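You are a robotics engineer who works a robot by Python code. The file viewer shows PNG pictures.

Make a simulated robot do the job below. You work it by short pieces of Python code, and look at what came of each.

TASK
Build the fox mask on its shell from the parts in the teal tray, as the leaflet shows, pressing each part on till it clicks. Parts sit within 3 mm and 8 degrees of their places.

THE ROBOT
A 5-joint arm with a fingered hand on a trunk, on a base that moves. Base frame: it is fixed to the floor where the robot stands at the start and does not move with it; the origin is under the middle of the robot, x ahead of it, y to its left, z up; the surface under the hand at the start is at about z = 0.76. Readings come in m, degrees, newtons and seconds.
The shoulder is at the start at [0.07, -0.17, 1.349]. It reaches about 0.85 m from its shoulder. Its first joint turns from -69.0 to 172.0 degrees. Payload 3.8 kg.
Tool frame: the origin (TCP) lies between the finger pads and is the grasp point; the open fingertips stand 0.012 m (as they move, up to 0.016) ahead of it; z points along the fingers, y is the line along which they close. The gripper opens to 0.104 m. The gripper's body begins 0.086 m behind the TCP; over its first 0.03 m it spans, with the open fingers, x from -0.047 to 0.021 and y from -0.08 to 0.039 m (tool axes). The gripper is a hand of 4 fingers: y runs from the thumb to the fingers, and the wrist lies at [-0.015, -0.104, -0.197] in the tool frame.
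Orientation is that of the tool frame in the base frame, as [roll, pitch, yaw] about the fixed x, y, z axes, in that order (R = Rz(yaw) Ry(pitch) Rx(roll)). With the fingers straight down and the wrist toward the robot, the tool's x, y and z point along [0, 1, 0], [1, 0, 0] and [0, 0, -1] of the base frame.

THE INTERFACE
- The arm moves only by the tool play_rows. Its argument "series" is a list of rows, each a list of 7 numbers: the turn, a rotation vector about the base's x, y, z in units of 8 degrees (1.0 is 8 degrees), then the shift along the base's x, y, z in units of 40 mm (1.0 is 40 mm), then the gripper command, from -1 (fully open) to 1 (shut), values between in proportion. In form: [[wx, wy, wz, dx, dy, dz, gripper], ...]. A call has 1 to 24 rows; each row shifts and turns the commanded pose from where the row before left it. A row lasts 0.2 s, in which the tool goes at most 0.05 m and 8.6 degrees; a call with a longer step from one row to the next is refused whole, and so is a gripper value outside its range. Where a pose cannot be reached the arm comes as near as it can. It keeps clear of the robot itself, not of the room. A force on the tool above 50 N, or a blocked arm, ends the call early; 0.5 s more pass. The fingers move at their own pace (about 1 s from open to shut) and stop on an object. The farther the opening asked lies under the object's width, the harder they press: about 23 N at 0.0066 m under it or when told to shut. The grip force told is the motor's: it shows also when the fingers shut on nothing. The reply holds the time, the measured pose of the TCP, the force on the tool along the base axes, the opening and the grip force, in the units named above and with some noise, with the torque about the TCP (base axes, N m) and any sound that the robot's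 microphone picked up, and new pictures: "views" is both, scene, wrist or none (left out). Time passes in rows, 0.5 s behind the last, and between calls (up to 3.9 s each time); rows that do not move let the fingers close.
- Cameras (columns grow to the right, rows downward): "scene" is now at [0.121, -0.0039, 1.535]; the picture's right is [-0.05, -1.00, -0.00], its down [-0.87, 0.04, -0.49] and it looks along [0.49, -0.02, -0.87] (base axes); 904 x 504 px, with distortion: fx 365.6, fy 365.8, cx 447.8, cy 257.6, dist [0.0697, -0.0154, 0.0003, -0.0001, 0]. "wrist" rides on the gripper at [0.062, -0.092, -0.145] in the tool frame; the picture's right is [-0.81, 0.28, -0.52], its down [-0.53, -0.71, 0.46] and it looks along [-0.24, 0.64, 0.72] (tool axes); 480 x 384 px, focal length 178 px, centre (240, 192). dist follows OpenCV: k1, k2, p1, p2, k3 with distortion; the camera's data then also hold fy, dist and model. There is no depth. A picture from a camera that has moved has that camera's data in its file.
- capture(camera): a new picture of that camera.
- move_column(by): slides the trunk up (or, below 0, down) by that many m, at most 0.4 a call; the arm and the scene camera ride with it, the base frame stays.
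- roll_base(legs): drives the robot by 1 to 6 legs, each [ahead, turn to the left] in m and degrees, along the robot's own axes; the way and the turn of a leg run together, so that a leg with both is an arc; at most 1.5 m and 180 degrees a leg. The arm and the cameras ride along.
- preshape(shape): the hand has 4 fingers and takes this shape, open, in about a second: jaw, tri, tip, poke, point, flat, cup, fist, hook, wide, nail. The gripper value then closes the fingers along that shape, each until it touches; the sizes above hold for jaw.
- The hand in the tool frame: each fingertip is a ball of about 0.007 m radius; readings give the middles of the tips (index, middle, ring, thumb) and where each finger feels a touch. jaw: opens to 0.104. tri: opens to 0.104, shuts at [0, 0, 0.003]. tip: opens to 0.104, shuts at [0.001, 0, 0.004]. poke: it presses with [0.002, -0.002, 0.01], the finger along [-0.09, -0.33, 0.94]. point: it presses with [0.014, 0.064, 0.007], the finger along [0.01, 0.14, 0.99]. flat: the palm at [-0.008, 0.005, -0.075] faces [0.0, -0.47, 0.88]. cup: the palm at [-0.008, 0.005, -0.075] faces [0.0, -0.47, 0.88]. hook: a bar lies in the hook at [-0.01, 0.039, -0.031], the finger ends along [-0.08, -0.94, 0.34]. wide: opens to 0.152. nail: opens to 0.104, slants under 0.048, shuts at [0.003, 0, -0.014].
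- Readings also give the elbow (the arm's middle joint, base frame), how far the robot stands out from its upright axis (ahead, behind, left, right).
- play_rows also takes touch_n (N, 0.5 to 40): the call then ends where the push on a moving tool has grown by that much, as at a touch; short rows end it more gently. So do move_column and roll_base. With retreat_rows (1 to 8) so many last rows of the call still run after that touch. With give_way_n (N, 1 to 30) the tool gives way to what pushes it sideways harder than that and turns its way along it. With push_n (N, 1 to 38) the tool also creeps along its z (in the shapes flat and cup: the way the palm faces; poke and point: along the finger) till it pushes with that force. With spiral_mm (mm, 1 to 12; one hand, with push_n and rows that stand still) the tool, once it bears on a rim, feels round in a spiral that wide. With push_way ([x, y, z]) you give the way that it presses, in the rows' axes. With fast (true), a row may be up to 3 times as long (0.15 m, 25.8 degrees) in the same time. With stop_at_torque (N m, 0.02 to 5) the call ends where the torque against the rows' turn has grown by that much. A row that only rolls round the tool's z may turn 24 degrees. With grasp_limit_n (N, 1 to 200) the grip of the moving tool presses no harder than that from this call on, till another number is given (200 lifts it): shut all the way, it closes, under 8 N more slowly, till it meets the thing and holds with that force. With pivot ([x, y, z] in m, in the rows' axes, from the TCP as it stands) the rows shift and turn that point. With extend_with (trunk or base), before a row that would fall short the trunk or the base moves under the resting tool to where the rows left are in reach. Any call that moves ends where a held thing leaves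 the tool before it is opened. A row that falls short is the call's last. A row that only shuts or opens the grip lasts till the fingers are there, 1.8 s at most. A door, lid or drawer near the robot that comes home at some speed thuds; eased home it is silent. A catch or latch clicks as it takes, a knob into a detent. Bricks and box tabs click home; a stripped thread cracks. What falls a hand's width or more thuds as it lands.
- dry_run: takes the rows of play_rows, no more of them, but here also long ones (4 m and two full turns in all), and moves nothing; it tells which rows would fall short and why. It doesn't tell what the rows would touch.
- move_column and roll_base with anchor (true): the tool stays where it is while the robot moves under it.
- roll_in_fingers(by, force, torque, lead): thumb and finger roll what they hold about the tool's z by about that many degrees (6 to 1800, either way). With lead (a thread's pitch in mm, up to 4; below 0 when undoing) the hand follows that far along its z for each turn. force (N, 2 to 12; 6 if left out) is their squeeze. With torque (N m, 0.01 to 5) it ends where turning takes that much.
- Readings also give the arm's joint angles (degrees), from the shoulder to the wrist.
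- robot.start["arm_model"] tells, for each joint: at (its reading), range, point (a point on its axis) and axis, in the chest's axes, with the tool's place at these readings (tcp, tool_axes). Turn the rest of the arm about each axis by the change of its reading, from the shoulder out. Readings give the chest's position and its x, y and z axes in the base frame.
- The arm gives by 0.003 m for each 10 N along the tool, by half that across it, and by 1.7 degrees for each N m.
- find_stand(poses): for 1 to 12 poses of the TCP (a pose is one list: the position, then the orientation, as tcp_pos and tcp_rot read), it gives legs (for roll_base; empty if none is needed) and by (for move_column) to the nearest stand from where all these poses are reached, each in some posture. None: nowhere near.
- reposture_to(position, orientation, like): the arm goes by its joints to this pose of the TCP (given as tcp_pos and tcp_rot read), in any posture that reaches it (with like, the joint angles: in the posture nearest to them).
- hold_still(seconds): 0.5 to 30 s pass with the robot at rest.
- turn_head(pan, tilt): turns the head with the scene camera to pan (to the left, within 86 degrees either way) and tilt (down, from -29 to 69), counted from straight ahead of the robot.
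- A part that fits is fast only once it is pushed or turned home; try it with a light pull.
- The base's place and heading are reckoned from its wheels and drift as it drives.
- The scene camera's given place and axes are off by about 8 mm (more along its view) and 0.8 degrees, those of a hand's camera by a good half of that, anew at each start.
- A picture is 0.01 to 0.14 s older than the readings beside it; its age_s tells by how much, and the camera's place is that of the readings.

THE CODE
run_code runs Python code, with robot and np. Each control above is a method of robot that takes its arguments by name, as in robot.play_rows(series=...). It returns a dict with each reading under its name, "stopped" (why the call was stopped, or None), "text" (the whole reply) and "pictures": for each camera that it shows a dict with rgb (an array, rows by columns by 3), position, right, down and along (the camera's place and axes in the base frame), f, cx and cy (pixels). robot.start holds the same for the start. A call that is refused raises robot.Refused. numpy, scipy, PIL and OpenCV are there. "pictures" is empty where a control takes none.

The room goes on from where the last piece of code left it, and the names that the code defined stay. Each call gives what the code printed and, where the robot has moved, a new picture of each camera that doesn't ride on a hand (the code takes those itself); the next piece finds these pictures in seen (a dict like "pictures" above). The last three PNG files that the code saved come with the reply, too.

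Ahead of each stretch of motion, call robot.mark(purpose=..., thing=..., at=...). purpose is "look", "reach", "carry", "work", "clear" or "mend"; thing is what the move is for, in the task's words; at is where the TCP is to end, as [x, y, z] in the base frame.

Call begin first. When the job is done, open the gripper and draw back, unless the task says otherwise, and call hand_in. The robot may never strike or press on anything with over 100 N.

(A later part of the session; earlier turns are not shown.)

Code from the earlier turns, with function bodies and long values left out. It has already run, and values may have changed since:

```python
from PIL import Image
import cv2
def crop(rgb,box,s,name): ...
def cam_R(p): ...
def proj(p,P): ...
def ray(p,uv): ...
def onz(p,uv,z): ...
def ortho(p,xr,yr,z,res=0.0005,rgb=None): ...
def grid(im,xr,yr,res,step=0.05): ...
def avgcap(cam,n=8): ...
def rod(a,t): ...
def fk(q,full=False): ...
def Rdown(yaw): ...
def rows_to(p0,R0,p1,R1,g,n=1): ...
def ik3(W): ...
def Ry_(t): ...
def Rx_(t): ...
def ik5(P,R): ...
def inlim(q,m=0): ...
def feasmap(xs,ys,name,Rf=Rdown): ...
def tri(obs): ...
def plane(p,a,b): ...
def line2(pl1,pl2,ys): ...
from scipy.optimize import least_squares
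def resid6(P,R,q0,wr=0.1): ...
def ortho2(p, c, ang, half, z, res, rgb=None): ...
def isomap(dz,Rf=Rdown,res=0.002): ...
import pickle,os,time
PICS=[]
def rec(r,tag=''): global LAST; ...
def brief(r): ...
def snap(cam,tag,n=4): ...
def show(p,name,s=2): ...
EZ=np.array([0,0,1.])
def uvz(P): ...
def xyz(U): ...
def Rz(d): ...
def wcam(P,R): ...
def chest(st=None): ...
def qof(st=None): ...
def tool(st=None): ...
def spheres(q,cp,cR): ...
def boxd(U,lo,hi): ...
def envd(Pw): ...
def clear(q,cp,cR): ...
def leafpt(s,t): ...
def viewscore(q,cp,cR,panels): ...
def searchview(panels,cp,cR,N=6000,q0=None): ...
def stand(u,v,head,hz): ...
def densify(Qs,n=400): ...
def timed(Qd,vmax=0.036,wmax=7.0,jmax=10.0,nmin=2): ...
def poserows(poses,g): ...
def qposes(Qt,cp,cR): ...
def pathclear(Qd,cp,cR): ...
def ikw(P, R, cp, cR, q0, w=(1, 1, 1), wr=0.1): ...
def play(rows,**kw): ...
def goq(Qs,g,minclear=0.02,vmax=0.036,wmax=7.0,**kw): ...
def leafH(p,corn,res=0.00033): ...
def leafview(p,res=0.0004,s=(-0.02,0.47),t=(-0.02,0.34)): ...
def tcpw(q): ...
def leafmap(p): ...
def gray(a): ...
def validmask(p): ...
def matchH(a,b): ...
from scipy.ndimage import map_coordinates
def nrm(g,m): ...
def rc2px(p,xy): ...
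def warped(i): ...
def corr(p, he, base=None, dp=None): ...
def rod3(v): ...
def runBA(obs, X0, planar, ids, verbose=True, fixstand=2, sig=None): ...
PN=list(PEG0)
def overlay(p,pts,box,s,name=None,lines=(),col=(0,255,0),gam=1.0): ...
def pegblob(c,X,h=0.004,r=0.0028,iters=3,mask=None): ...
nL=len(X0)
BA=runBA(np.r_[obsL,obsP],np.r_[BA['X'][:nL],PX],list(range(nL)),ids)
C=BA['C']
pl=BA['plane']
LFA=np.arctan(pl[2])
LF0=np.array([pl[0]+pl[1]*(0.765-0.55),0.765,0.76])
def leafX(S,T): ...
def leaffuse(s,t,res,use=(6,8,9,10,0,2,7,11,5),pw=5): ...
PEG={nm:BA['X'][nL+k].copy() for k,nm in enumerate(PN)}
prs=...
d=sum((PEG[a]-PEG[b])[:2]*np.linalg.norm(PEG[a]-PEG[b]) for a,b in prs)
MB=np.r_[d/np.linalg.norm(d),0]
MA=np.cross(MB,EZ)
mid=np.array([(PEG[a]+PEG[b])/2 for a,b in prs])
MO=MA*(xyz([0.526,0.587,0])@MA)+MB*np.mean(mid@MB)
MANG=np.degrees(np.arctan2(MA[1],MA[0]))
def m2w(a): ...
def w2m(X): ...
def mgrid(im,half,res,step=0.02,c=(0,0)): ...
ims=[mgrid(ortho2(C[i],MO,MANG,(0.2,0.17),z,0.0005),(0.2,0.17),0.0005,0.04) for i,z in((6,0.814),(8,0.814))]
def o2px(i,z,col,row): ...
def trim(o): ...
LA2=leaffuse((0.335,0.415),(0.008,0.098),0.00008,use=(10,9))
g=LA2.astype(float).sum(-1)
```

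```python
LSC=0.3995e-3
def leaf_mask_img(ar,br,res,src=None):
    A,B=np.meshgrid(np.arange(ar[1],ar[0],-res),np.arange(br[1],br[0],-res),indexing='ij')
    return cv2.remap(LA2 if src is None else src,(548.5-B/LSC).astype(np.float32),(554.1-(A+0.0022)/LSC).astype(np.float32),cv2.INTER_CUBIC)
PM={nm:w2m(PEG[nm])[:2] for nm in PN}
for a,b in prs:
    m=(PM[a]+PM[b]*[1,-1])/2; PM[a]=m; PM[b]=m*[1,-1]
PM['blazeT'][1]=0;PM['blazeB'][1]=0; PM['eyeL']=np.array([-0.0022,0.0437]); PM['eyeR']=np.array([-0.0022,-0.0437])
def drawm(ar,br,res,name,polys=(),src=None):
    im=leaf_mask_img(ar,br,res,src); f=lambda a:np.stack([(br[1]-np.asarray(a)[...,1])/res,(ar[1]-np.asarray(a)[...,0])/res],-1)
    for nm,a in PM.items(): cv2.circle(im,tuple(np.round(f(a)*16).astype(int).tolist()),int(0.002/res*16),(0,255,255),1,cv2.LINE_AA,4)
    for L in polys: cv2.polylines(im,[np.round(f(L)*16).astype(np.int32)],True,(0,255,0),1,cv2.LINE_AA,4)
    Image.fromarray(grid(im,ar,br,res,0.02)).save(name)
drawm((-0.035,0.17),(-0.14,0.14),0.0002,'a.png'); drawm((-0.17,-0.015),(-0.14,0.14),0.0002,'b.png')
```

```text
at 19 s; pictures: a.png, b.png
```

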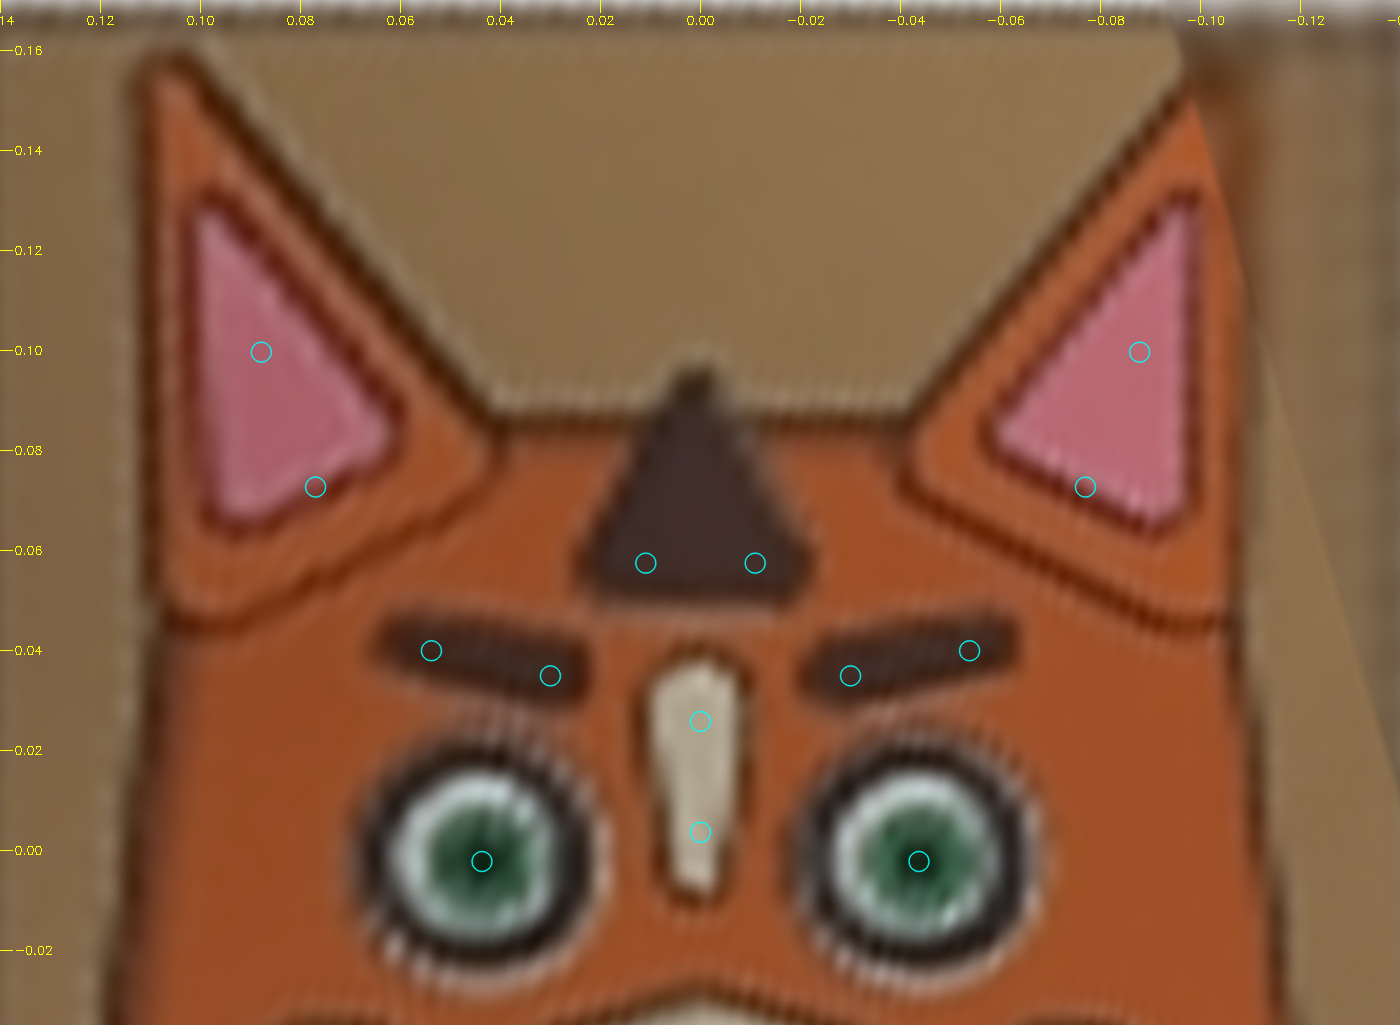

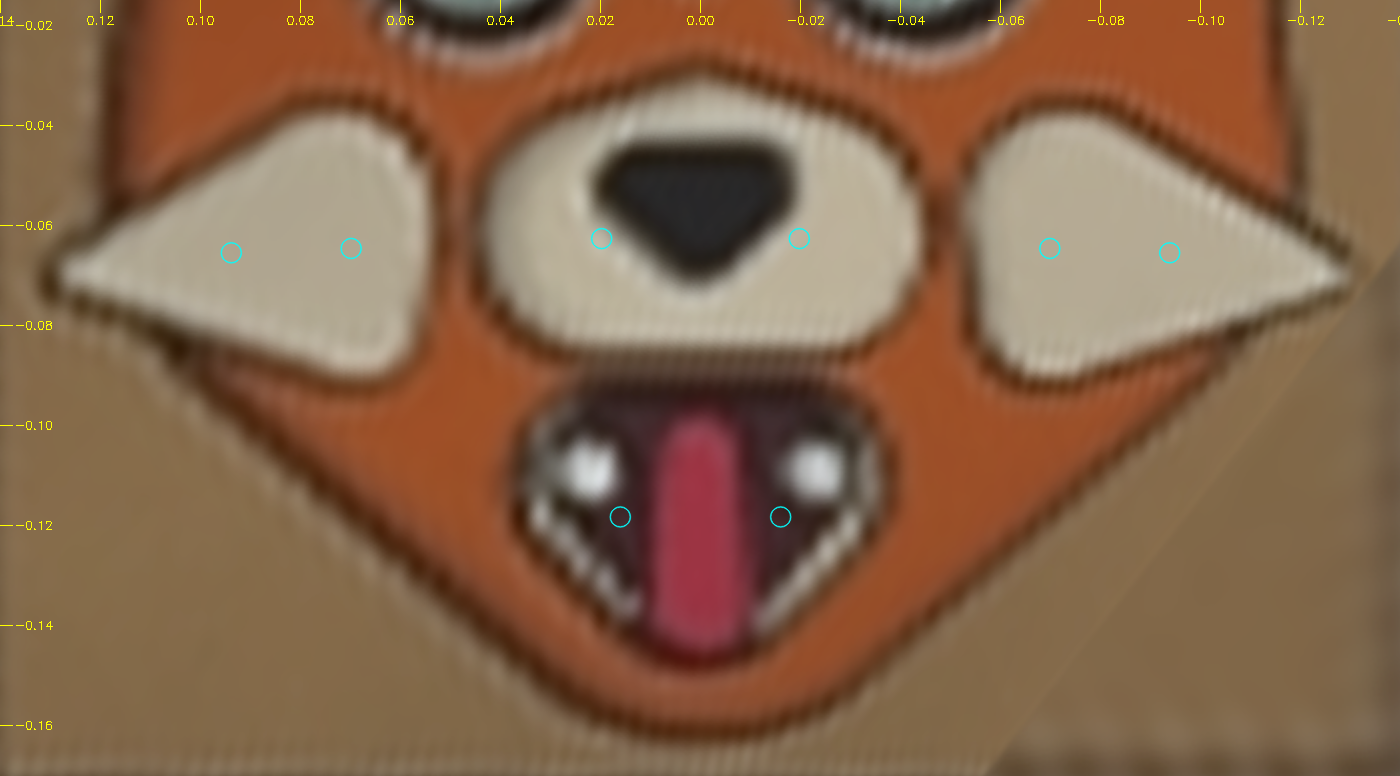

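```python
NA=96; TH=np.arange(NA)*2*np.pi/NA; NN=np.stack([np.cos(TH),np.sin(TH)],-1)
def outline(circ,d=0.0):
    circ=np.asarray(circ,float)
    pts=(circ[:,None,:2]+np.maximum(circ[:,None,2:3],0.0003)*NN[None]).reshape(-1,2)
    H=pts[cv2.convexHull((pts*1000).astype(np.float32),returnPoints=False)[:,0]]
    if d<=0: return H
    E=np.roll(H,-1,0)-H; n=np.stack([E[:,1],-E[:,0]],-1); n/=np.linalg.norm(n,axis=1,keepdims=True)+1e-12
    c=(circ[:,:2]*circ[:,2:3]).sum(0)/circ[:,2].sum(); h=((H-c)*n).sum(1)
    if h.mean()<0: n=-n;h=-h
    D=n/np.maximum(h-d,2e-4)[:,None]; D=D[cv2.convexHull(D.astype(np.float32),returnPoints=False)[:,0]]
    D2=np.roll(D,-1,0); det=D[:,0]*D2[:,1]-D[:,1]*D2[:,0]
    return c+np.stack([D2[:,1]-D[:,1],D[:,0]-D2[:,0]],-1)/det[:,None]
mm=1e-3
SHAPE=dict(
 brow=np.array([[35,29,6.5],[41,58.5,5.3]])*mm,
 blaze=np.array([[30,0,10],[-4.5,0,6.3]])*mm,
 eye=np.array([[-2.2,43.7,17]])*mm, ring=np.array([[-2.2,43.7,24]])*mm,
 ear=np.array([[154,105.5,5],[53,99,9],[80,48.5,8]])*mm,
 tri=np.array([[92,0,4.5],[56,17,6.5],[56,-17,6.5]])*mm,
 pink=np.array([[127,97.5,4],[70,92.5,6],[86,65.5,6]])*mm,
 cheek=np.array([[-69.5,126,4],[-54,73,19],[-76,70.5,15]])*mm,
 mouth=np.array([[-111,17,20],[-111,-17,20],[-133,0,16]])*mm,
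 tongue=np.array([[-105.5,0,8.5],[-136,0,10]])*mm,
 fang=np.array([[-109,22.7,6.5]])*mm,
 muzzle=np.array([[-61,20,25],[-61,-20,25],[-45,0,16]])*mm,
 nose=np.array([[-51,11.5,8],[-51,-11.5,8],[-64,0,8]])*mm)
polys=[outline(c) for c in SHAPE.values()]+[outline(c)*[1,-1] for c in SHAPE.values()]
drawm((-0.035,0.17),(-0.14,0.14),0.0002,'a.png',polys); drawm((-0.17,-0.015),(-0.14,0.14),0.0002,'b.png',polys)
```

```text
at 19 s; pictures: a.png, b.png
```

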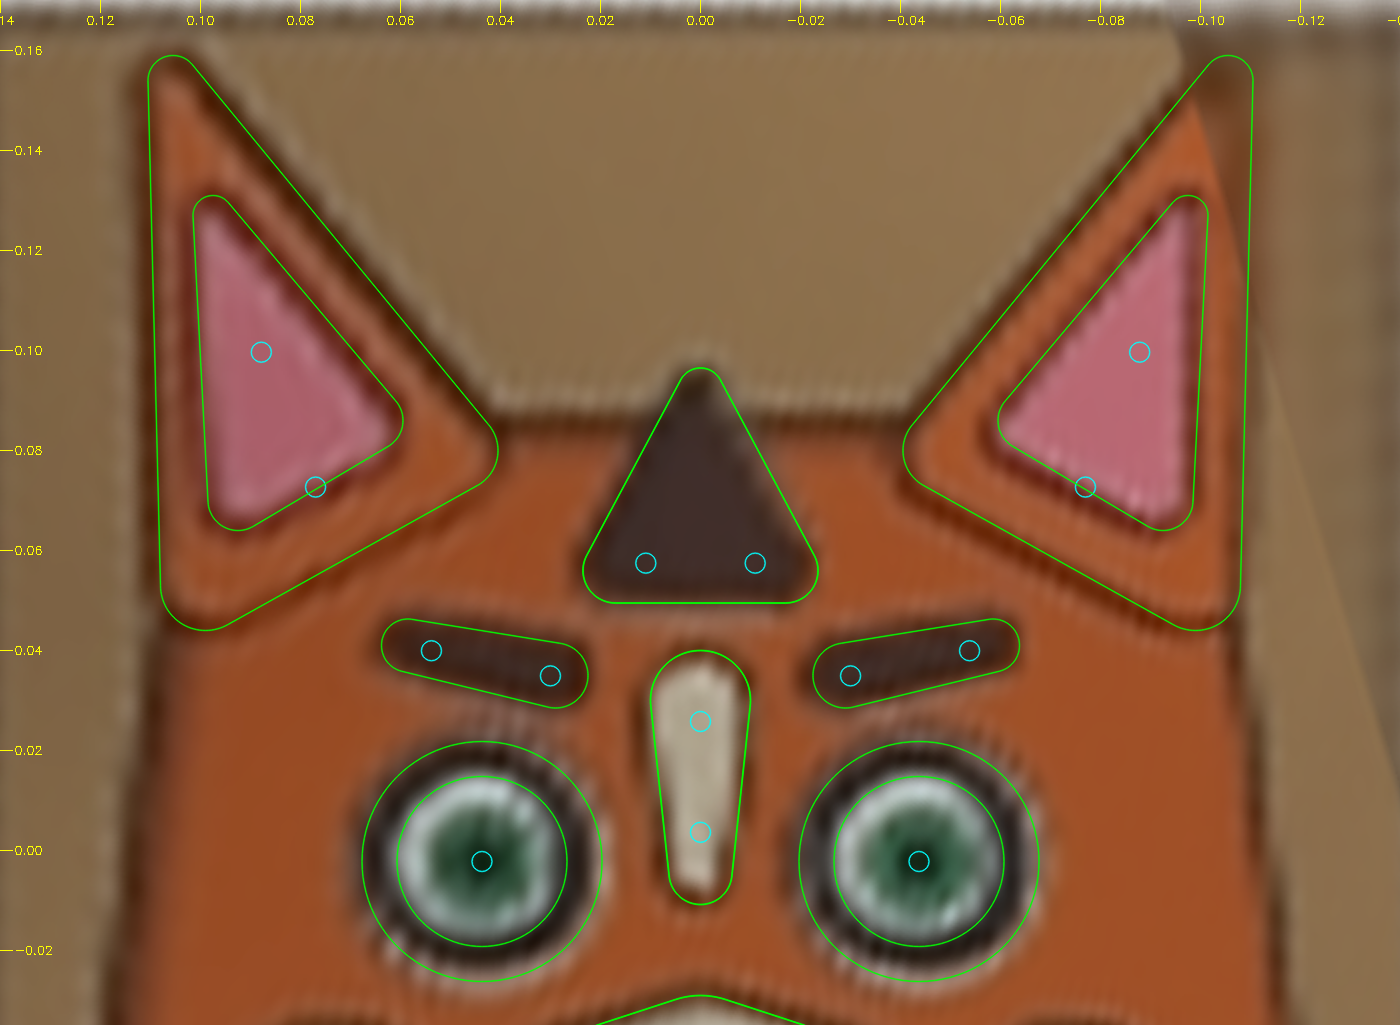

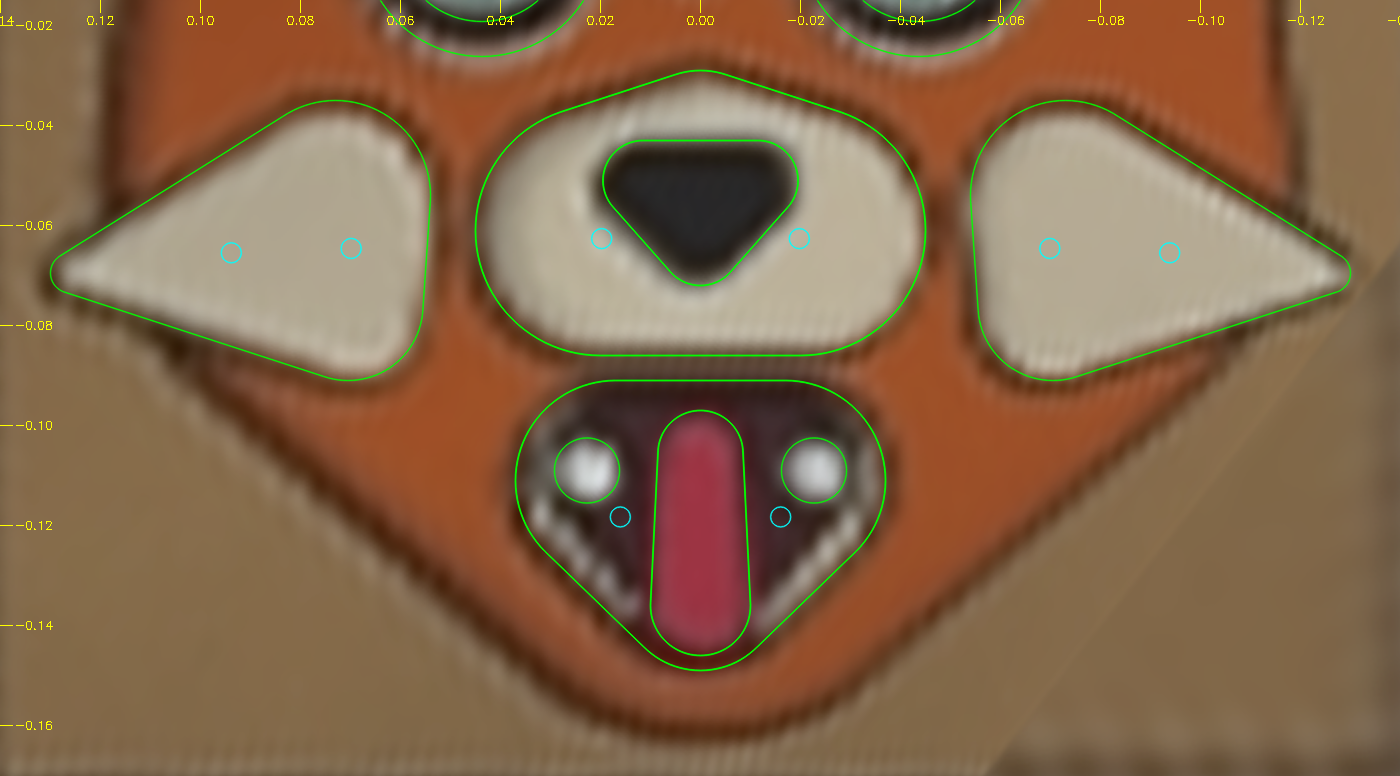

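```python
def pcentroid(H):
    H2=np.roll(H,-1,0); c=H[:,0]*H2[:,1]-H[:,1]*H2[:,0]; return ((H+H2)*c[:,None]).sum(0)/(3*c.sum())
# model: circles relative to REF (left version), h, top rounding (horizontal, vertical)
MODEL={}; REF={}
for k,(h,rt,rz) in dict(brow=(12,3,3),blaze=(12,3,3),eye=(14,3,3),ring=(14,2,2),ear=(16,3,3),tri=(16,4,4),pink=(10,2,2),cheek=(18,6,6),mouth=(18,3,3),tongue=(11,3,3),fang=(22,4,12),muzzle=(42,12,25),nose=(16,4,4)).items():
    REF[k]=pcentroid(outline(SHAPE[k])); c=SHAPE[k].copy(); c[:,:2]-=REF[k]; MODEL[k]=dict(c=c,h=h*mm,rt=rt*mm,rz=rz*mm,rb=0.0005)
def mpoints(M,s=1):
    L=[(M['rb'],0),(0,M['rb'])]+[(M['rt']*(1-np.cos(a)),M['h']-M['rz']*(1-np.sin(a))) for a in np.radians([0,22,45,68,90])]
    out=[]
    for d,z in L:
        o=outline(M['c'],d)*[1,s]; out.append(np.c_[o,np.full(len(o),z)])
    return np.vstack(out)
def place(pts,x,y,th,z): return pts@rod(EZ,th).T+[x,y,z]
def hull2(uv):
    H=uv[cv2.convexHull(uv.astype(np.float32),returnPoints=False)[:,0]]; E=np.roll(H,-1,0)-H; L=np.linalg.norm(E,axis=1); k=L>1e-4
    H=H[k];E=E[k];L=L[k]; n=np.stack([E[:,1],-E[:,0]],-1)/L[:,None]
    if ((H-H.mean(0))*n).sum()<0:n=-n
    return H,E,L,n
def sdist(uv,e):
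    H,E,L,n=hull2(uv); return (e@n.T-(H*n).sum(1)).max(1)
def samples(uv,step=1.2):
    H,E,L,n=hull2(uv); s=np.r_[0,np.cumsum(L)]; t=np.arange(0,s[-1],step); k=np.searchsorted(s,t,'right')-1
    return H[k]+E[k]*((t-s[k])/L[k])[:,None],n[k]
def teal(c): return (c[...,1]-c[...,0])/(c[...,1]+c[...,0]+12)
def sample_rgb(rgb,pts):
    return np.stack([map_coordinates(rgb[...,k].astype(np.float32),[pts[...,1],pts[...,0]],order=1,mode='nearest') for k in range(3)],-1)
def edges_teal(c,uv,rng_=4.0,mask=None):
    P0,n=samples(uv); t=np.arange(-rng_-3,rng_+3.01,0.25); pts=P0[:,None]+n[:,None]*t[None,:,None]
    col=sample_rgb(c['rgb'],pts); T=teal(col); out=[]
    ok=np.ones(len(P0),bool) if mask is None else map_coordinates(mask.astype(np.float32),[pts[...,1],pts[...,0]],order=0,mode='constant').min(1)>0
    for i in np.nonzero(ok)[0]:
        cr=np.nonzero((T[i,:-1]<0.14)&(T[i,1:]>=0.14))[0]; cr=cr[np.abs(t[cr])<=rng_]
        if not len(cr): continue
        j=cr[np.argmin(np.abs(t[cr]))]
        for it in range(2):
            if j-9<0 or j+10>len(t): j=None;break
            ci=col[i,j-9:j-5].mean(0); co=col[i,j+6:j+10].mean(0); d=co-ci
            if teal(co)<0.19 or np.linalg.norm(d)<14: j=None;break
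            al=(col[i]-ci)@d/(d@d); c2=np.nonzero((al[:-1]<0.5)&(al[1:]>=0.5))[0]; c2=c2[np.abs(c2-j)<=7]
            if not len(c2): j=None;break
            j=c2[np.argmin(np.abs(c2-j))]
        if j is None: continue
        out.append(P0[i]+n[i]*(t[j]+0.25*(0.5-al[j])/(al[j+1]-al[j])))
    return np.array(out).reshape(-1,2)
T0=dict(tongue=(187,143),earA=(360,200),eyeA=(553,187),mouth=(745,255),ringA=(967,253),browA=(1090,310),muzzle=(940,405),fangA=(306,393),fangB=(745,473),earB=(525,485),ringB=(244,525),cheekA=(405,660),pinkA=(163,680),eyeB=(322,768),tri=(735,635),pinkB=(890,695),browB=(1025,737),cheekB=(640,785),blaze=(820,830),nose=(1028,852))
kind=lambda n:n.rstrip('AB')
ZF=0.767
PART={}
for n,(col,row) in T0.items():
    uv=proj(PICS[0],[0.83-row*.0005,0.27-col*.0005,0.775]); X=onz(C[0],uv,ZF+MODEL[kind(n)]['h']/2)[0]; PART[n]=dict(x=X[0],y=X[1],th=0.,s=1)
# orientation guesses: heading of the mask's up direction in the tray
for n,a in dict(tongue=-110,earA=170,mouth=-120,browA=70,muzzle=-50,earB=-115,cheekA=-10,pinkA=-170,tri=-55,pinkB=10,browB=50,cheekB=175,blaze=75,nose=115).items(): PART[n]['th']=np.radians(a)
def ppts(n,z=None):
    p=PART[n]; return place(mpoints(MODEL[kind(n)],p['s']),p['x'],p['y'],p['th'],ZF if z is None else z)
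def hull3(c,X):
    uv=proj(c,X); return X[cv2.convexHull(uv.astype(np.float32),returnPoints=False)[:,0]]
def showparts(c,box,s,name,names=None):
    return overlay(c,[],box,s,name,lines=[(hull3(c,ppts(n)),(255,255,0)) for n in (names or PART) if ((ppts(n)-c['position'])@c['along']).min()>0.03])
showparts(C[0],(320,170,580,335),5,'a.png');showparts(C[3],(80,150,340,384),4,'b.png');
```

```text
at 19 s; pictures: a.png, b.png
```

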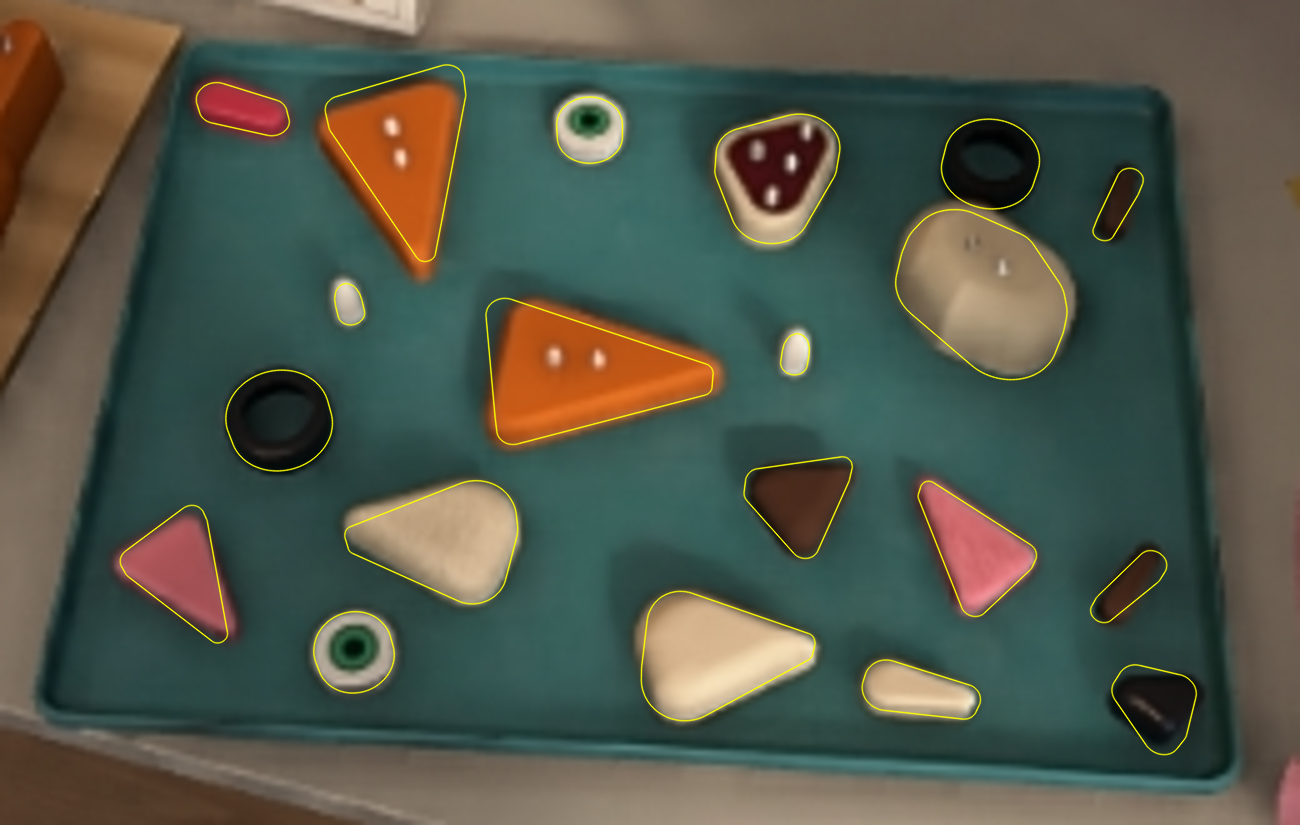

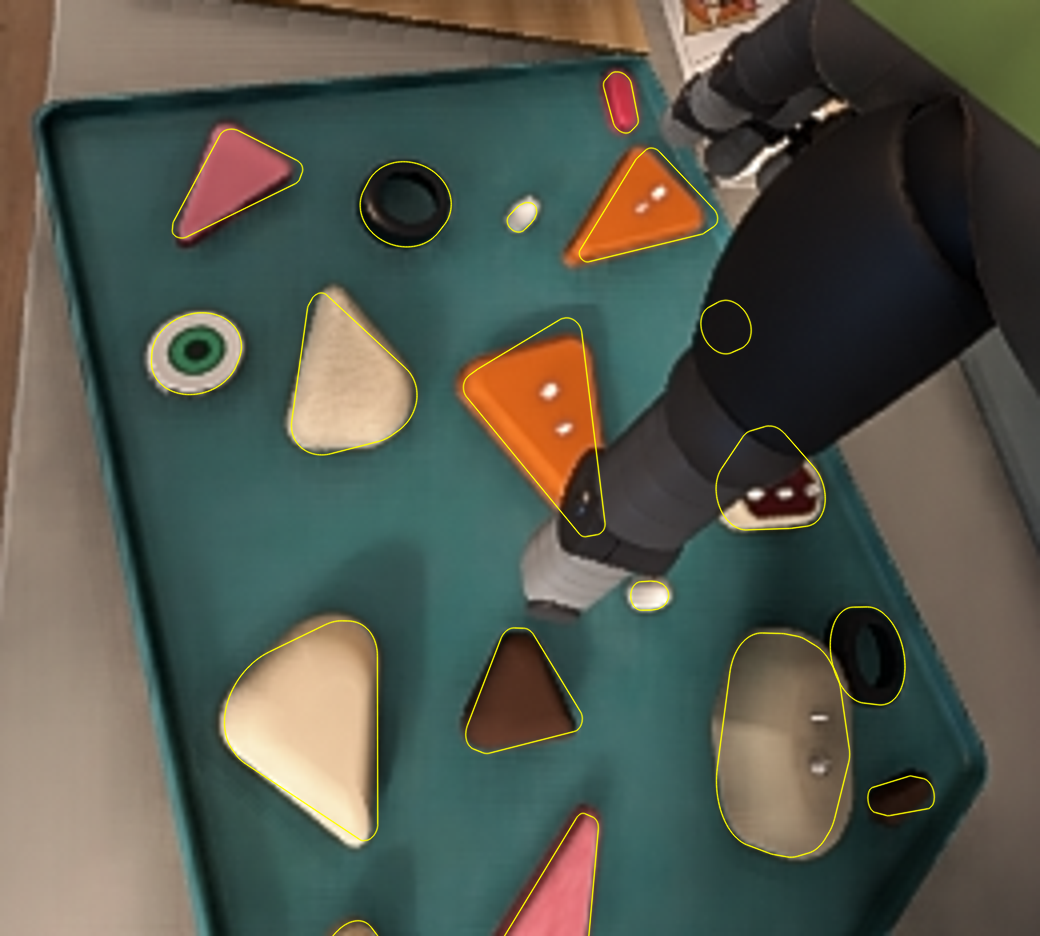

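```python
C[4]=corr(PICS[4],BA['hs'])
VM={i:validmask(PICS[i]) for i in C}
for i,poly in {0:[(590,205),(640,190),(904,120),(904,504),(0,504),(0,430),(600,420),(600,280)],2:[(585,215),(610,192),(700,195),(904,120),(904,250),(745,285),(690,262),(640,275),(622,292),(606,288),(608,250),(592,228)],
               4:[(610,415),(904,400),(904,504),(600,504)],7:[(660,200),(730,180),(810,400),(904,400),(904,504),(600,504),(610,415),(718,400),(685,290)],11:[(610,415),(680,400),(815,395),(750,280),(760,190),(904,200),(904,504),(600,504)]}.items():
    cv2.fillPoly(VM[i],[np.array(poly)],0)
def visible(c,X,m):
    if ((X-c['position'])@c['along']).min()<0.03: return False
    uv=proj(c,X[::7]); h,w=m.shape; k=(uv[:,0]>=0)&(uv[:,0]<w-1)&(uv[:,1]>=0)&(uv[:,1]<h-1)
    return k.mean()>0.5 and m[uv[k,1].astype(int),uv[k,0].astype(int)].sum()>0.5*len(uv)
def fitpose(n,views,pose,s,M=None,z=None,rngs=(5,4,2.5)):
    M=M or MODEL[kind(n)]; z=ZF if z is None else z; pts=mpoints(M,s); x=np.array(pose,float)
    for rg in rngs:
        X=place(pts,*x,z); E={i:edges_teal(C[i],proj(C[i],X),rg,VM[i]) for i in views if visible(C[i],X,VM[i])}
        E={i:e for i,e in E.items() if len(e)>8}
        def f(x): X=place(pts,*x,z); return np.concatenate([sdist(proj(C[i],X),e) for i,e in E.items()])
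        sol=least_squares(f,x,loss='soft_l1',f_scale=0.4,x_scale=[1e-3,1e-3,0.03],diff_step=None,max_nfev=15); x=sol.x
    return x,float(np.mean(np.minimum(np.abs(sol.fun),1.5))),E
TV=[0,2,1,3,5,6,8,9,11]
t=time.time()
for n,p in PART.items():
    k=kind(n); H=[(1,0)]
    if k in('ear','pink'): H=[(1,0),(-1,44)]
    if k=='cheek': H=[(1,0),(-1,180)]
    if k in('tongue','muzzle','brow'): H=[(1,0),(1,180)]
    if k in('tri','nose','mouth'): H=[(1,0),(1,120),(1,240)]
    res=[]
    for s,da in H:
        x,e,E=fitpose(n,TV,[p['x'],p['y'],p['th']+np.radians(da)],s); res.append((e,s,x))
    e,s,x=min(res,key=lambda a:a[0]); p.update(x=x[0],y=x[1],th=x[2],s=s)
    print(n,[(round(e,2),s,round(np.degrees(x[2]))) for e,s,x in res],list(E))
print(time.time()-t)
```

```text
tongue [(0.65, 1, -104), (0.56, 1, 74)] [0, 2, 1, 3, 5, 9, 11]
earA [(0.25, 1, 171), (0.29, -1, 212)] [0, 2, 1, 3, 11]
eyeA [(0.44, 1, -52)] [0, 1, 6, 11]
mouth [(0.52, 1, -119), (0.48, 1, -24), (0.58, 1, 104)] [0, 1, 6]
ringA [(0.51, 1, -30)] [0, 2, 1, 3, 6]
browA [(0.48, 1, 83), (0.45, 1, 263)] [0, 2, 1, 3]
muzzle [(0.65, 1, -40), (0.57, 1, 140)] [0, 2, 1, 3, 6]
fangA [(0.36, 1, -61)] [0, 2, 1, 3, 6, 11]
fangB [(0.47, 1, -74)] [0, 2, 1, 6]
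earB [(0.67, 1, -108), (0.49, -1, -69)] [0, 2, 1, 3, 6]
ringB [(0.75, 1, -76)] [0, 2, 1, 3, 5, 6, 8, 11]
cheekA [(0.17, 1, -19), (0.39, -1, 158)] [0, 2, 1]
pinkA [(0.64, 1, -163), (0.58, -1, -119)] [5, 6, 8, 11]
eyeB [(0.39, 1, 23)] [8, 11]
tri [(0.45, 1, -60), (0.66, 1, 57), (0.74, 1, 176)] [0, 2, 1, 3]
pinkB [(0.32, 1, 9), (0.29, -1, 52)] [0, 2]
browB [(0.26, 1, 57), (0.4, 1, 241)] [0, 2, 1]
Traceback (most recent call last):
  File "code33", line 29, in <module>
    x,e,E=fitpose(n,TV,[p['x'],p['y'],p['th']+np.radians(da)],s); res.append((e,s,x))
          ~~~~~~~^^^^^^^^^^^^^^^^^^^^^^^^^^^^^^^^^^^^^^^^^^^^^^^
  File "code33", line 17, in fitpose
    sol=least_squares(f,x,loss='soft_l1',f_scale=0.4,x_scale=[1e-3,1e-3,0.03],diff_step=None,max_nfev=15); x=sol.x
  File "code33", line 16, in f
    def f(x): X=place(pts,*x,z); return np.concatenate([sdist(proj(C[i],X),e) for i,e in E.items()])
                                        ~~~~~~~~~~~~~~^^^^^^^^^^^^^^^^^^^^^^^^^^^^^^^^^^^^^^^^^^^^^^
ValueError: need at least one array to concatenate
at 19 s; pictures: none, as the robot has not moved
```

```python
for i in (0,2,1,3,6):
    print(i,[ (round(float(teal(sample_rgb(C[i]['rgb'],proj(C[i],np.array([[x,y,ZF]])))[0])),2)) for x,y in ((0.44,0.02),(0.44,0.19),(0.56,-0.2),(0.68,0.0),(0.44,-0.19))])
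tm=np.clip(teal(C[0]['rgb'].astype(float))*500+100,0,255).astype(np.uint8)*VM[0]
Image.fromarray(tm).crop((300,160,620,340)).resize((1280,720)).save('a.png')
for n in ('cheekB','blaze','nose','pinkA'): print(n,PART[n],[ (i,visible(C[i],ppts(n),VM[i]),len(edges_teal(C[i],proj(C[i],ppts(n)),5,VM[i]))) for i in (0,2,1,3)])
```

```text
0 [0.25, 0.2, 0.21, 0.22, 0.22]
2 [0.25, 0.22, 0.22, 0.23, 0.22]
1 [0.22, 0.2, 0.21, 0.23, 0.2]
3 [0.23, 0.18, 0.22, 0.22, 0.23]
6 [-0.04, 0.21, 0.21, 0.23, -0.06]
cheekB {'x': np.float64(0.42819407035450185), 'y': np.float64(-0.05441905661260368), 'th': np.float64(3.0543261909900767), 's': 1} [(0, np.True_, 2), (2, np.True_, 9), (1, np.True_, 0), (3, np.True_, 0)]
blaze {'x': np.float64(0.40788093374143786), 'y': np.float64(-0.14419282421621388), 'th': np.float64(1.3089969389957472), 's': 1} [(0, np.True_, 2), (2, np.True_, 8), (1, np.True_, 0), (3, np.False_, 0)]
nose {'x': np.float64(0.39707960125669406), 'y': np.float64(-0.24720037758320942), 'th': np.float64(2.007128639793479), 's': 1} [(0, np.True_, 11), (2, np.True_, 13), (1, np.True_, 5), (3, np.False_, 0)]
pinkA {'x': np.float64(0.4783665725779871), 'y': np.float64(0.1826945108524519), 'th': np.float64(-2.0796140257787163), 's': -1} [(0, np.True_, 7), (2, np.True_, 11), (1, np.False_, 0), (3, np.True_, 5)]
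at 19 s; pictures: a.png
```

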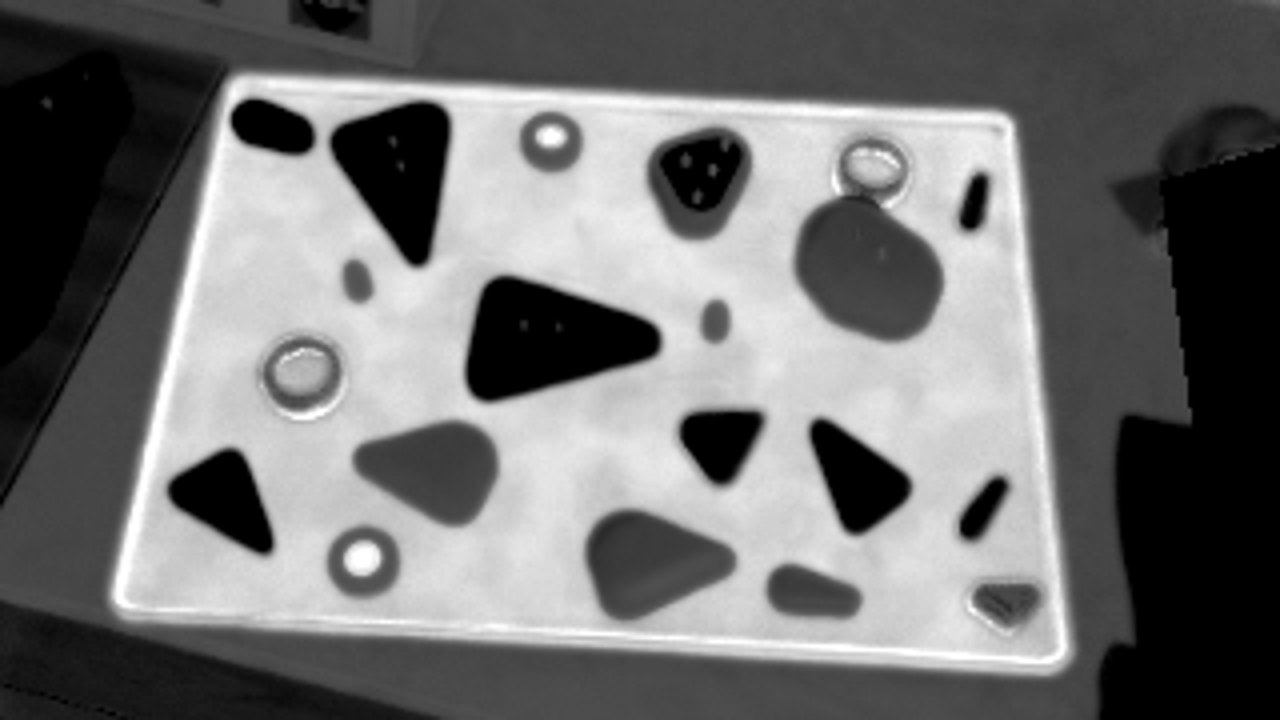

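```python
def edges_teal(c,uv,rng_=4.0,mask=None,ret_n=False):
    P0,n=samples(uv); t=np.arange(-rng_-4,rng_+4.01,0.25); pts=P0[:,None]+n[:,None]*t[None,:,None]
    col=sample_rgb(c['rgb'],pts); T=teal(col); D=col[...,1]-col[...,0]; out=[]
    ok=np.ones(pts.shape[:2],bool) if mask is None else map_coordinates(mask.astype(np.float32),[pts[...,1],pts[...,0]],order=0,mode='constant')>0
    for i in range(len(P0)):
        tl=(T[i]>0.15)&ok[i]
        if tl.sum()<4: continue
        th=0.5*np.percentile(D[i][tl],70)
        cr=np.nonzero((D[i,:-1]<th)&(D[i,1:]>=th))[0]; cr=cr[np.abs(t[cr])<=rng_+1]
        if not len(cr): continue
        j=cr[np.argmin(np.abs(t[cr]))]
        for it in range(2):
            if j-9<0 or j+11>len(t) or not ok[i,j-9:j+11].all(): j=None;break
            ci=col[i,j-9:j-4].mean(0); co=col[i,j+6:j+11].mean(0); d=co-ci
            if (it==1 and teal(co)<0.11) or np.linalg.norm(d)<14: j=None;break
            al=(col[i]-ci)@d/(d@d); c2=np.nonzero((al[:-1]<0.5)&(al[1:]>=0.5))[0]; c2=c2[np.abs(c2-j)<=8]
            if not len(c2): j=None;break
            j=c2[np.argmin(np.abs(c2-j))]
        if j is None: continue
        out.append(P0[i]+n[i]*(t[j]+0.25*(0.5-al[j])/(al[j+1]-al[j])))
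    return np.array(out).reshape(-1,2)
def hyps(n):
    p=PART[n];k=kind(n); s=p['s']; H=[(s,0)]
    if k in('ear','pink'): H=[(s,0),(-s,44*s)]
    if k=='cheek': H=[(s,0),(-s,180)]
    if k in('tongue','muzzle','brow'): H=[(1,0),(1,180)]
    if k in('tri','nose','mouth'): H=[(1,0),(1,120),(1,240)]
    return H
PART['mouth']['th']=np.radians(-120)
for n,p in PART.items():
    res=[]
    for s,da in hyps(n):
        x,e,E=fitpose(n,TV,[p['x'],p['y'],p['th']+np.radians(da)],s); res.append((e,s,x))
    e,s,x=min(res,key=lambda a:a[0]); p.update(x=x[0],y=x[1],th=x[2],s=s)
    print(n,[(round(e,2),s,round(np.degrees(x[2]))) for e,s,x in res],{i:len(e) for i,e in E.items()})
```

```text
tongue [(0.74, 1, 74), (0.87, 1, 253)] {0: 40, 2: 40, 1: 43, 3: 25, 5: 53, 9: 52, 11: 54}
earA [(0.56, 1, 171), (0.4, -1, 212)] {0: 80, 2: 76, 1: 81, 3: 55, 11: 109}
eyeA [(0.41, 1, -69)] {0: 36, 1: 37, 6: 23, 11: 19}
mouth [(0.47, 1, -116), (0.87, 1, 22), (0.67, 1, 102)] {0: 61, 1: 59, 6: 60}
ringA [(0.49, 1, -27)] {0: 39, 2: 48, 1: 33, 3: 43, 6: 35}
browA [(0.48, 1, 263), (0.49, 1, 444)] {0: 31, 2: 41, 1: 27, 3: 38, 6: 20}
muzzle [(0.73, 1, 139), (0.81, 1, 318)] {0: 80, 2: 101, 1: 77, 3: 104, 6: 59}
fangA [(0.43, 1, -171)] {0: 19, 2: 20, 1: 29, 3: 19, 6: 23, 11: 27}
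fangB [(0.47, 1, -192)] {0: 19, 2: 23, 1: 22, 6: 26}
earB [(0.82, -1, -73), (0.66, 1, -113)] {0: 92, 2: 89, 1: 112, 3: 51, 6: 115}
ringB [(0.75, 1, -111)] {0: 55, 2: 55, 1: 76, 3: 58, 5: 63, 6: 91, 8: 76, 11: 70}
cheekA [(0.45, 1, -18), (0.5, -1, 176)] {0: 78, 2: 82, 1: 113, 3: 95}
pinkA [(0.49, -1, -120), (0.59, 1, -163)] {0: 63, 2: 61, 3: 68, 5: 90, 6: 62, 8: 99, 11: 71}
eyeB [(0.53, 1, 151)] {0: 43, 2: 43, 3: 56, 8: 45, 11: 53}
tri [(0.47, 1, -61), (0.68, 1, 58), (0.7, 1, 176)] {0: 56, 2: 65, 1: 70, 3: 71}
pinkB [(0.52, -1, 51), (0.37, 1, 8)] {0: 63, 2: 78, 1: 74}
browB [(0.57, 1, 61), (0.54, 1, 242)] {0: 36, 2: 47, 1: 44}
cheekB [(0.51, 1, 172), (0.33, -1, 366)] {0: 80, 2: 93, 1: 122, 3: 127}
blaze [(0.42, 1, 75)] {0: 49, 2: 62, 1: 64}
nose [(0.54, 1, 135), (0.7, 1, 226), (0.27, 1, 361)] {0: 43, 2: 35, 1: 46}
at 19 s; pictures: none, as the robot has not moved
```

```python
SYM=dict(tri=[(1,2)],mouth=[(0,1)],muzzle=[(0,1)],nose=[(0,1)]); ONAX=dict(blaze=[0,1],tongue=[0,1],tri=[0],mouth=[2],muzzle=[2],nose=[2],eye=[0],ring=[0],fang=[0])
MODEL0={k:dict(v,c=v['c'].copy()) for k,v in MODEL.items()}
def fitkind(k,views,freez=False,poses=None,iters=2,keep=True,names=None):
    names=names or [n for n in PART if kind(n)==k]; M0=MODEL0[k]; nc=len(M0['c'])
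    poses=poses or {n:(PART[n]['x'],PART[n]['y'],PART[n]['th'],PART[n]['s']) for n in names}
    x=np.r_[MODEL[k]['c'].ravel()*1e3,MODEL[k]['h']*1e3,MODEL[k]['rt']*1e3,MODEL[k]['rz']*1e3,0,np.concatenate([[poses[n][0]*1e3,poses[n][1]*1e3,np.degrees(poses[n][2])] for n in names])]
    o=3*nc+4
    def un(x):
        c=x[:3*nc].reshape(-1,3)*mm; c=c.copy()
        for a,b in SYM.get(k,[]): c[b]=c[a]*[1,-1,1]
        for a in ONAX.get(k,[]): c[a,1]=0
        if nc==1: c[0,0]=0
        M=dict(c=c,h=x[3*nc]*mm,rt=abs(x[3*nc+1])*mm,rz=min(abs(x[3*nc+2]),x[3*nc]-1)*mm,rb=0.0005)
        return M,ZF+x[3*nc+3]*mm,{n:(x[o+3*j]*mm,x[o+3*j+1]*mm,np.radians(x[o+3*j+2])) for j,n in enumerate(names)}
    x00=x.copy()
    for it in range(iters):
        M,z,ps=un(x); E={}
        for n in names:
            X=place(mpoints(M,poses[n][3]),*ps[n],z)
            for i in views:
                if i in C and PICS[i].get('gone',()).count(n)==0 and visible(C[i],X,VM[i]):
                    e=edges_teal(C[i],proj(C[i],X),2.5,VM[i])
                    if len(e)>8: E[n,i]=e
        def f(x):
            M,z,ps=un(x); pts=mpoints(M); X={n:place(pts*[1,poses[n][3],1],*ps[n],z) for n in names}
            r=[sdist(proj(C[i],X[n]),e) for (n,i),e in E.items()]
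            r=np.concatenate(r); r=np.sign(r)*np.sqrt(2*0.09*(np.sqrt(1+r*r/0.09)-1))
            return np.r_[r,(x[:3*nc]-M0['c'].ravel()*1e3)*0.12,(x[3*nc+1]-M0['rt']*1e3)*0.1,(x[3*nc+2]-M0['rz']*1e3)*0.1,x[3*nc+3]*(0.01 if freez else 20),(x[o:]-x00[o:])*0.01]
        for g in range(6):
            r=f(x); J=np.stack([(f(x+0.05*np.eye(len(x))[j])-r)/0.05 for j in range(len(x))],1)
            dx=-np.linalg.solve(J.T@J+0.02*np.eye(len(x)),J.T@r)
            for a in(1,0.5,0.2):
                if (f(x+a*dx)**2).sum()<(r**2).sum(): x=x+a*dx;break
            else: break
    M,z,ps=un(x); pts=mpoints(M); err={(n,i):np.mean(np.minimum(np.abs(sdist(proj(C[i],place(pts*[1,poses[n][3],1],*ps[n],z)),e)),1)) for (n,i),e in E.items()}
    if keep:
        MODEL[k]=M
        for n in names: PART[n].update(x=ps[n][0],y=ps[n][1],th=ps[n][2],s=poses[n][3])
    return M,z,ps,err
t=time.time()
for k in MODEL:
    M,z,ps,err=fitkind(k,TV,freez=True)
    print(k,'z %.1f h %.1f rt %.1f rz %.1f err %.2f'%(z*1e3,M['h']*1e3,M['rt']*1e3,M['rz']*1e3,np.mean(list(err.values()))),((M['c'][:,:2]+REF[k])*1e3).round(1).tolist(),(M['c'][:,2]*1e3).round(1))
print(time.time()-t)
```

```text
brow z 766.2 h 13.8 rt 4.1 rz 4.6 err 0.17 [[39.4, 29.8], [45.4, 58.3]] [7.8 6.3]
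blaze z 765.1 h 13.9 rt 3.4 rz 1.4 err 0.12 [[28.2, -0.0], [-3.7, -0.0]] [10.2  5.3]
eye z 765.0 h 14.8 rt 5.6 rz 3.0 err 0.33 [[-2.2, 43.7]] [17.5]
ring z 765.9 h 17.4 rt 1.4 rz 5.7 err 0.17 [[-2.2, 43.7]] [24.8]
ear z 764.9 h 22.5 rt 8.5 rz 7.4 err 0.20 [[158.0, 108.0], [69.7, 97.0], [82.0, 48.7]] [ 6.3 12.7 12.8]
tri z 764.9 h 21.3 rt 9.3 rz 9.9 err 0.22 [[93.7, 0.0], [60.0, 12.7], [60.0, -12.7]] [ 4.9 10.1 10.1]
pink z 764.5 h 14.1 rt 0.9 rz 0.2 err 0.25 [[130.1, 101.0], [75.3, 94.0], [88.6, 69.2]] [4.1 6.7 7. ]
cheek z 766.0 h 23.9 rt 9.6 rz 17.0 err 0.21 [[-69.4, 128.2], [-56.1, 77.6], [-76.2, 73.1]] [ 5.6 21.5 14.6]
mouth z 764.9 h 22.2 rt 1.9 rz 5.0 err 0.18 [[-110.2, 18.6], [-110.2, -18.6], [-130.0, 0.0]] [18.8 18.8 18.4]
tongue z 764.7 h 13.9 rt 1.4 rz 5.1 err 0.14 [[-107.7, -0.0], [-136.3, -0.0]] [12.1  9.7]
fang z 765.7 h 27.9 rt 5.9 rz 15.3 err 0.20 [[-109.0, 22.7]] [6.9]
muzzle z 765.9 h 45.7 rt 11.7 rz 27.4 err 0.25 [[-58.6, 18.4], [-58.6, -18.4], [-43.0, -0.0]] [27.5 27.5 17.9]
nose z 764.0 h 16.0 rt 3.1 rz 3.8 err 0.08 [[-51.5, 10.8], [-51.5, -10.8], [-63.5, -0.0]] [8.5 8.5 7.5]
16.53697633743286
at 19 s; pictures: none, as the robot has not moved
```

```python
ZF=0.7652
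for k in MODEL: MODEL0[k].update(h=MODEL[k]['h'])
for k in ('ear','pink','cheek'):
    A,B=k+'A',k+'B'; keepM=MODEL[k]
    for flip in ((0,0),(1,1)):
        MODEL[k]=dict(MODEL0[k],h=keepM['h'],rt=keepM['rt'],rz=keepM['rz']); poses={}
        for n,f in zip((A,B),flip):
            s,da=hyps(n)[f]; p=PART[n]; x,e,E=fitpose(n,TV,[p['x'],p['y'],p['th']+np.radians(da)],s); poses[n]=(*x,s); print('  ',n,s,round(np.degrees(x[2])),round(e,2),end='')
        M,z,ps,err=fitkind(k,TV,poses=poses,keep=False)
        print('\n',k,flip,'h %.1f rt %.1f rz %.1f err %.2f'%(M['h']*1e3,M['rt']*1e3,M['rz']*1e3,np.mean(list(err.values()))),((M['c']-MODEL0[k]['c'])*1e3).round(1).tolist())
    MODEL[k]=keepM
```

```text
earA -1 212 0.42   earB 1 -114 0.57
 ear (0, 0) h 21.9 rt 7.0 rz 7.9 err 0.21 [[4.4, 2.2, 1.5], [16.8, -2.3, 3.3], [3.1, -0.0, 5.1]]
   earA 1 171 0.36   earB -1 -73 0.6
 ear (1, 1) h 21.5 rt 7.8 rz 7.1 err 0.20 [[-0.6, 2.5, 1.4], [4.3, -0.2, 3.5], [1.9, 7.5, 5.9]]
   pinkA -1 -119 0.44   pinkB 1 8 0.32
 pink (0, 0) h 13.5 rt 1.0 rz 3.4 err 0.23 [[4.5, 5.2, 0.3], [6.9, 2.4, 1.0], [4.6, 5.0, 1.3]]
   pinkA 1 -162 0.58   pinkB -1 51 0.51
 pink (1, 1) h 13.1 rt 0.8 rz 2.3 err 0.23 [[4.6, 8.9, 0.2], [9.2, 7.1, 0.7], [1.9, 6.8, 1.1]]
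   cheekA 1 -18 0.44   cheekB -1 366 0.44
 cheek (0, 0) h 22.6 rt 6.0 rz 16.5 err 0.23 [[0.1, 1.5, 1.3], [-2.4, 3.5, 2.4], [-0.7, 1.8, -0.5]]
   cheekA -1 176 0.48   cheekB 1 532 0.52
 cheek (1, 1) h 24.5 rt 8.8 rz 16.0 err 0.22 [[9.5, 1.5, 1.2], [13.4, 2.3, -4.6], [15.0, 4.5, 6.5]]
at 19 s; pictures: none, as the robot has not moved
```

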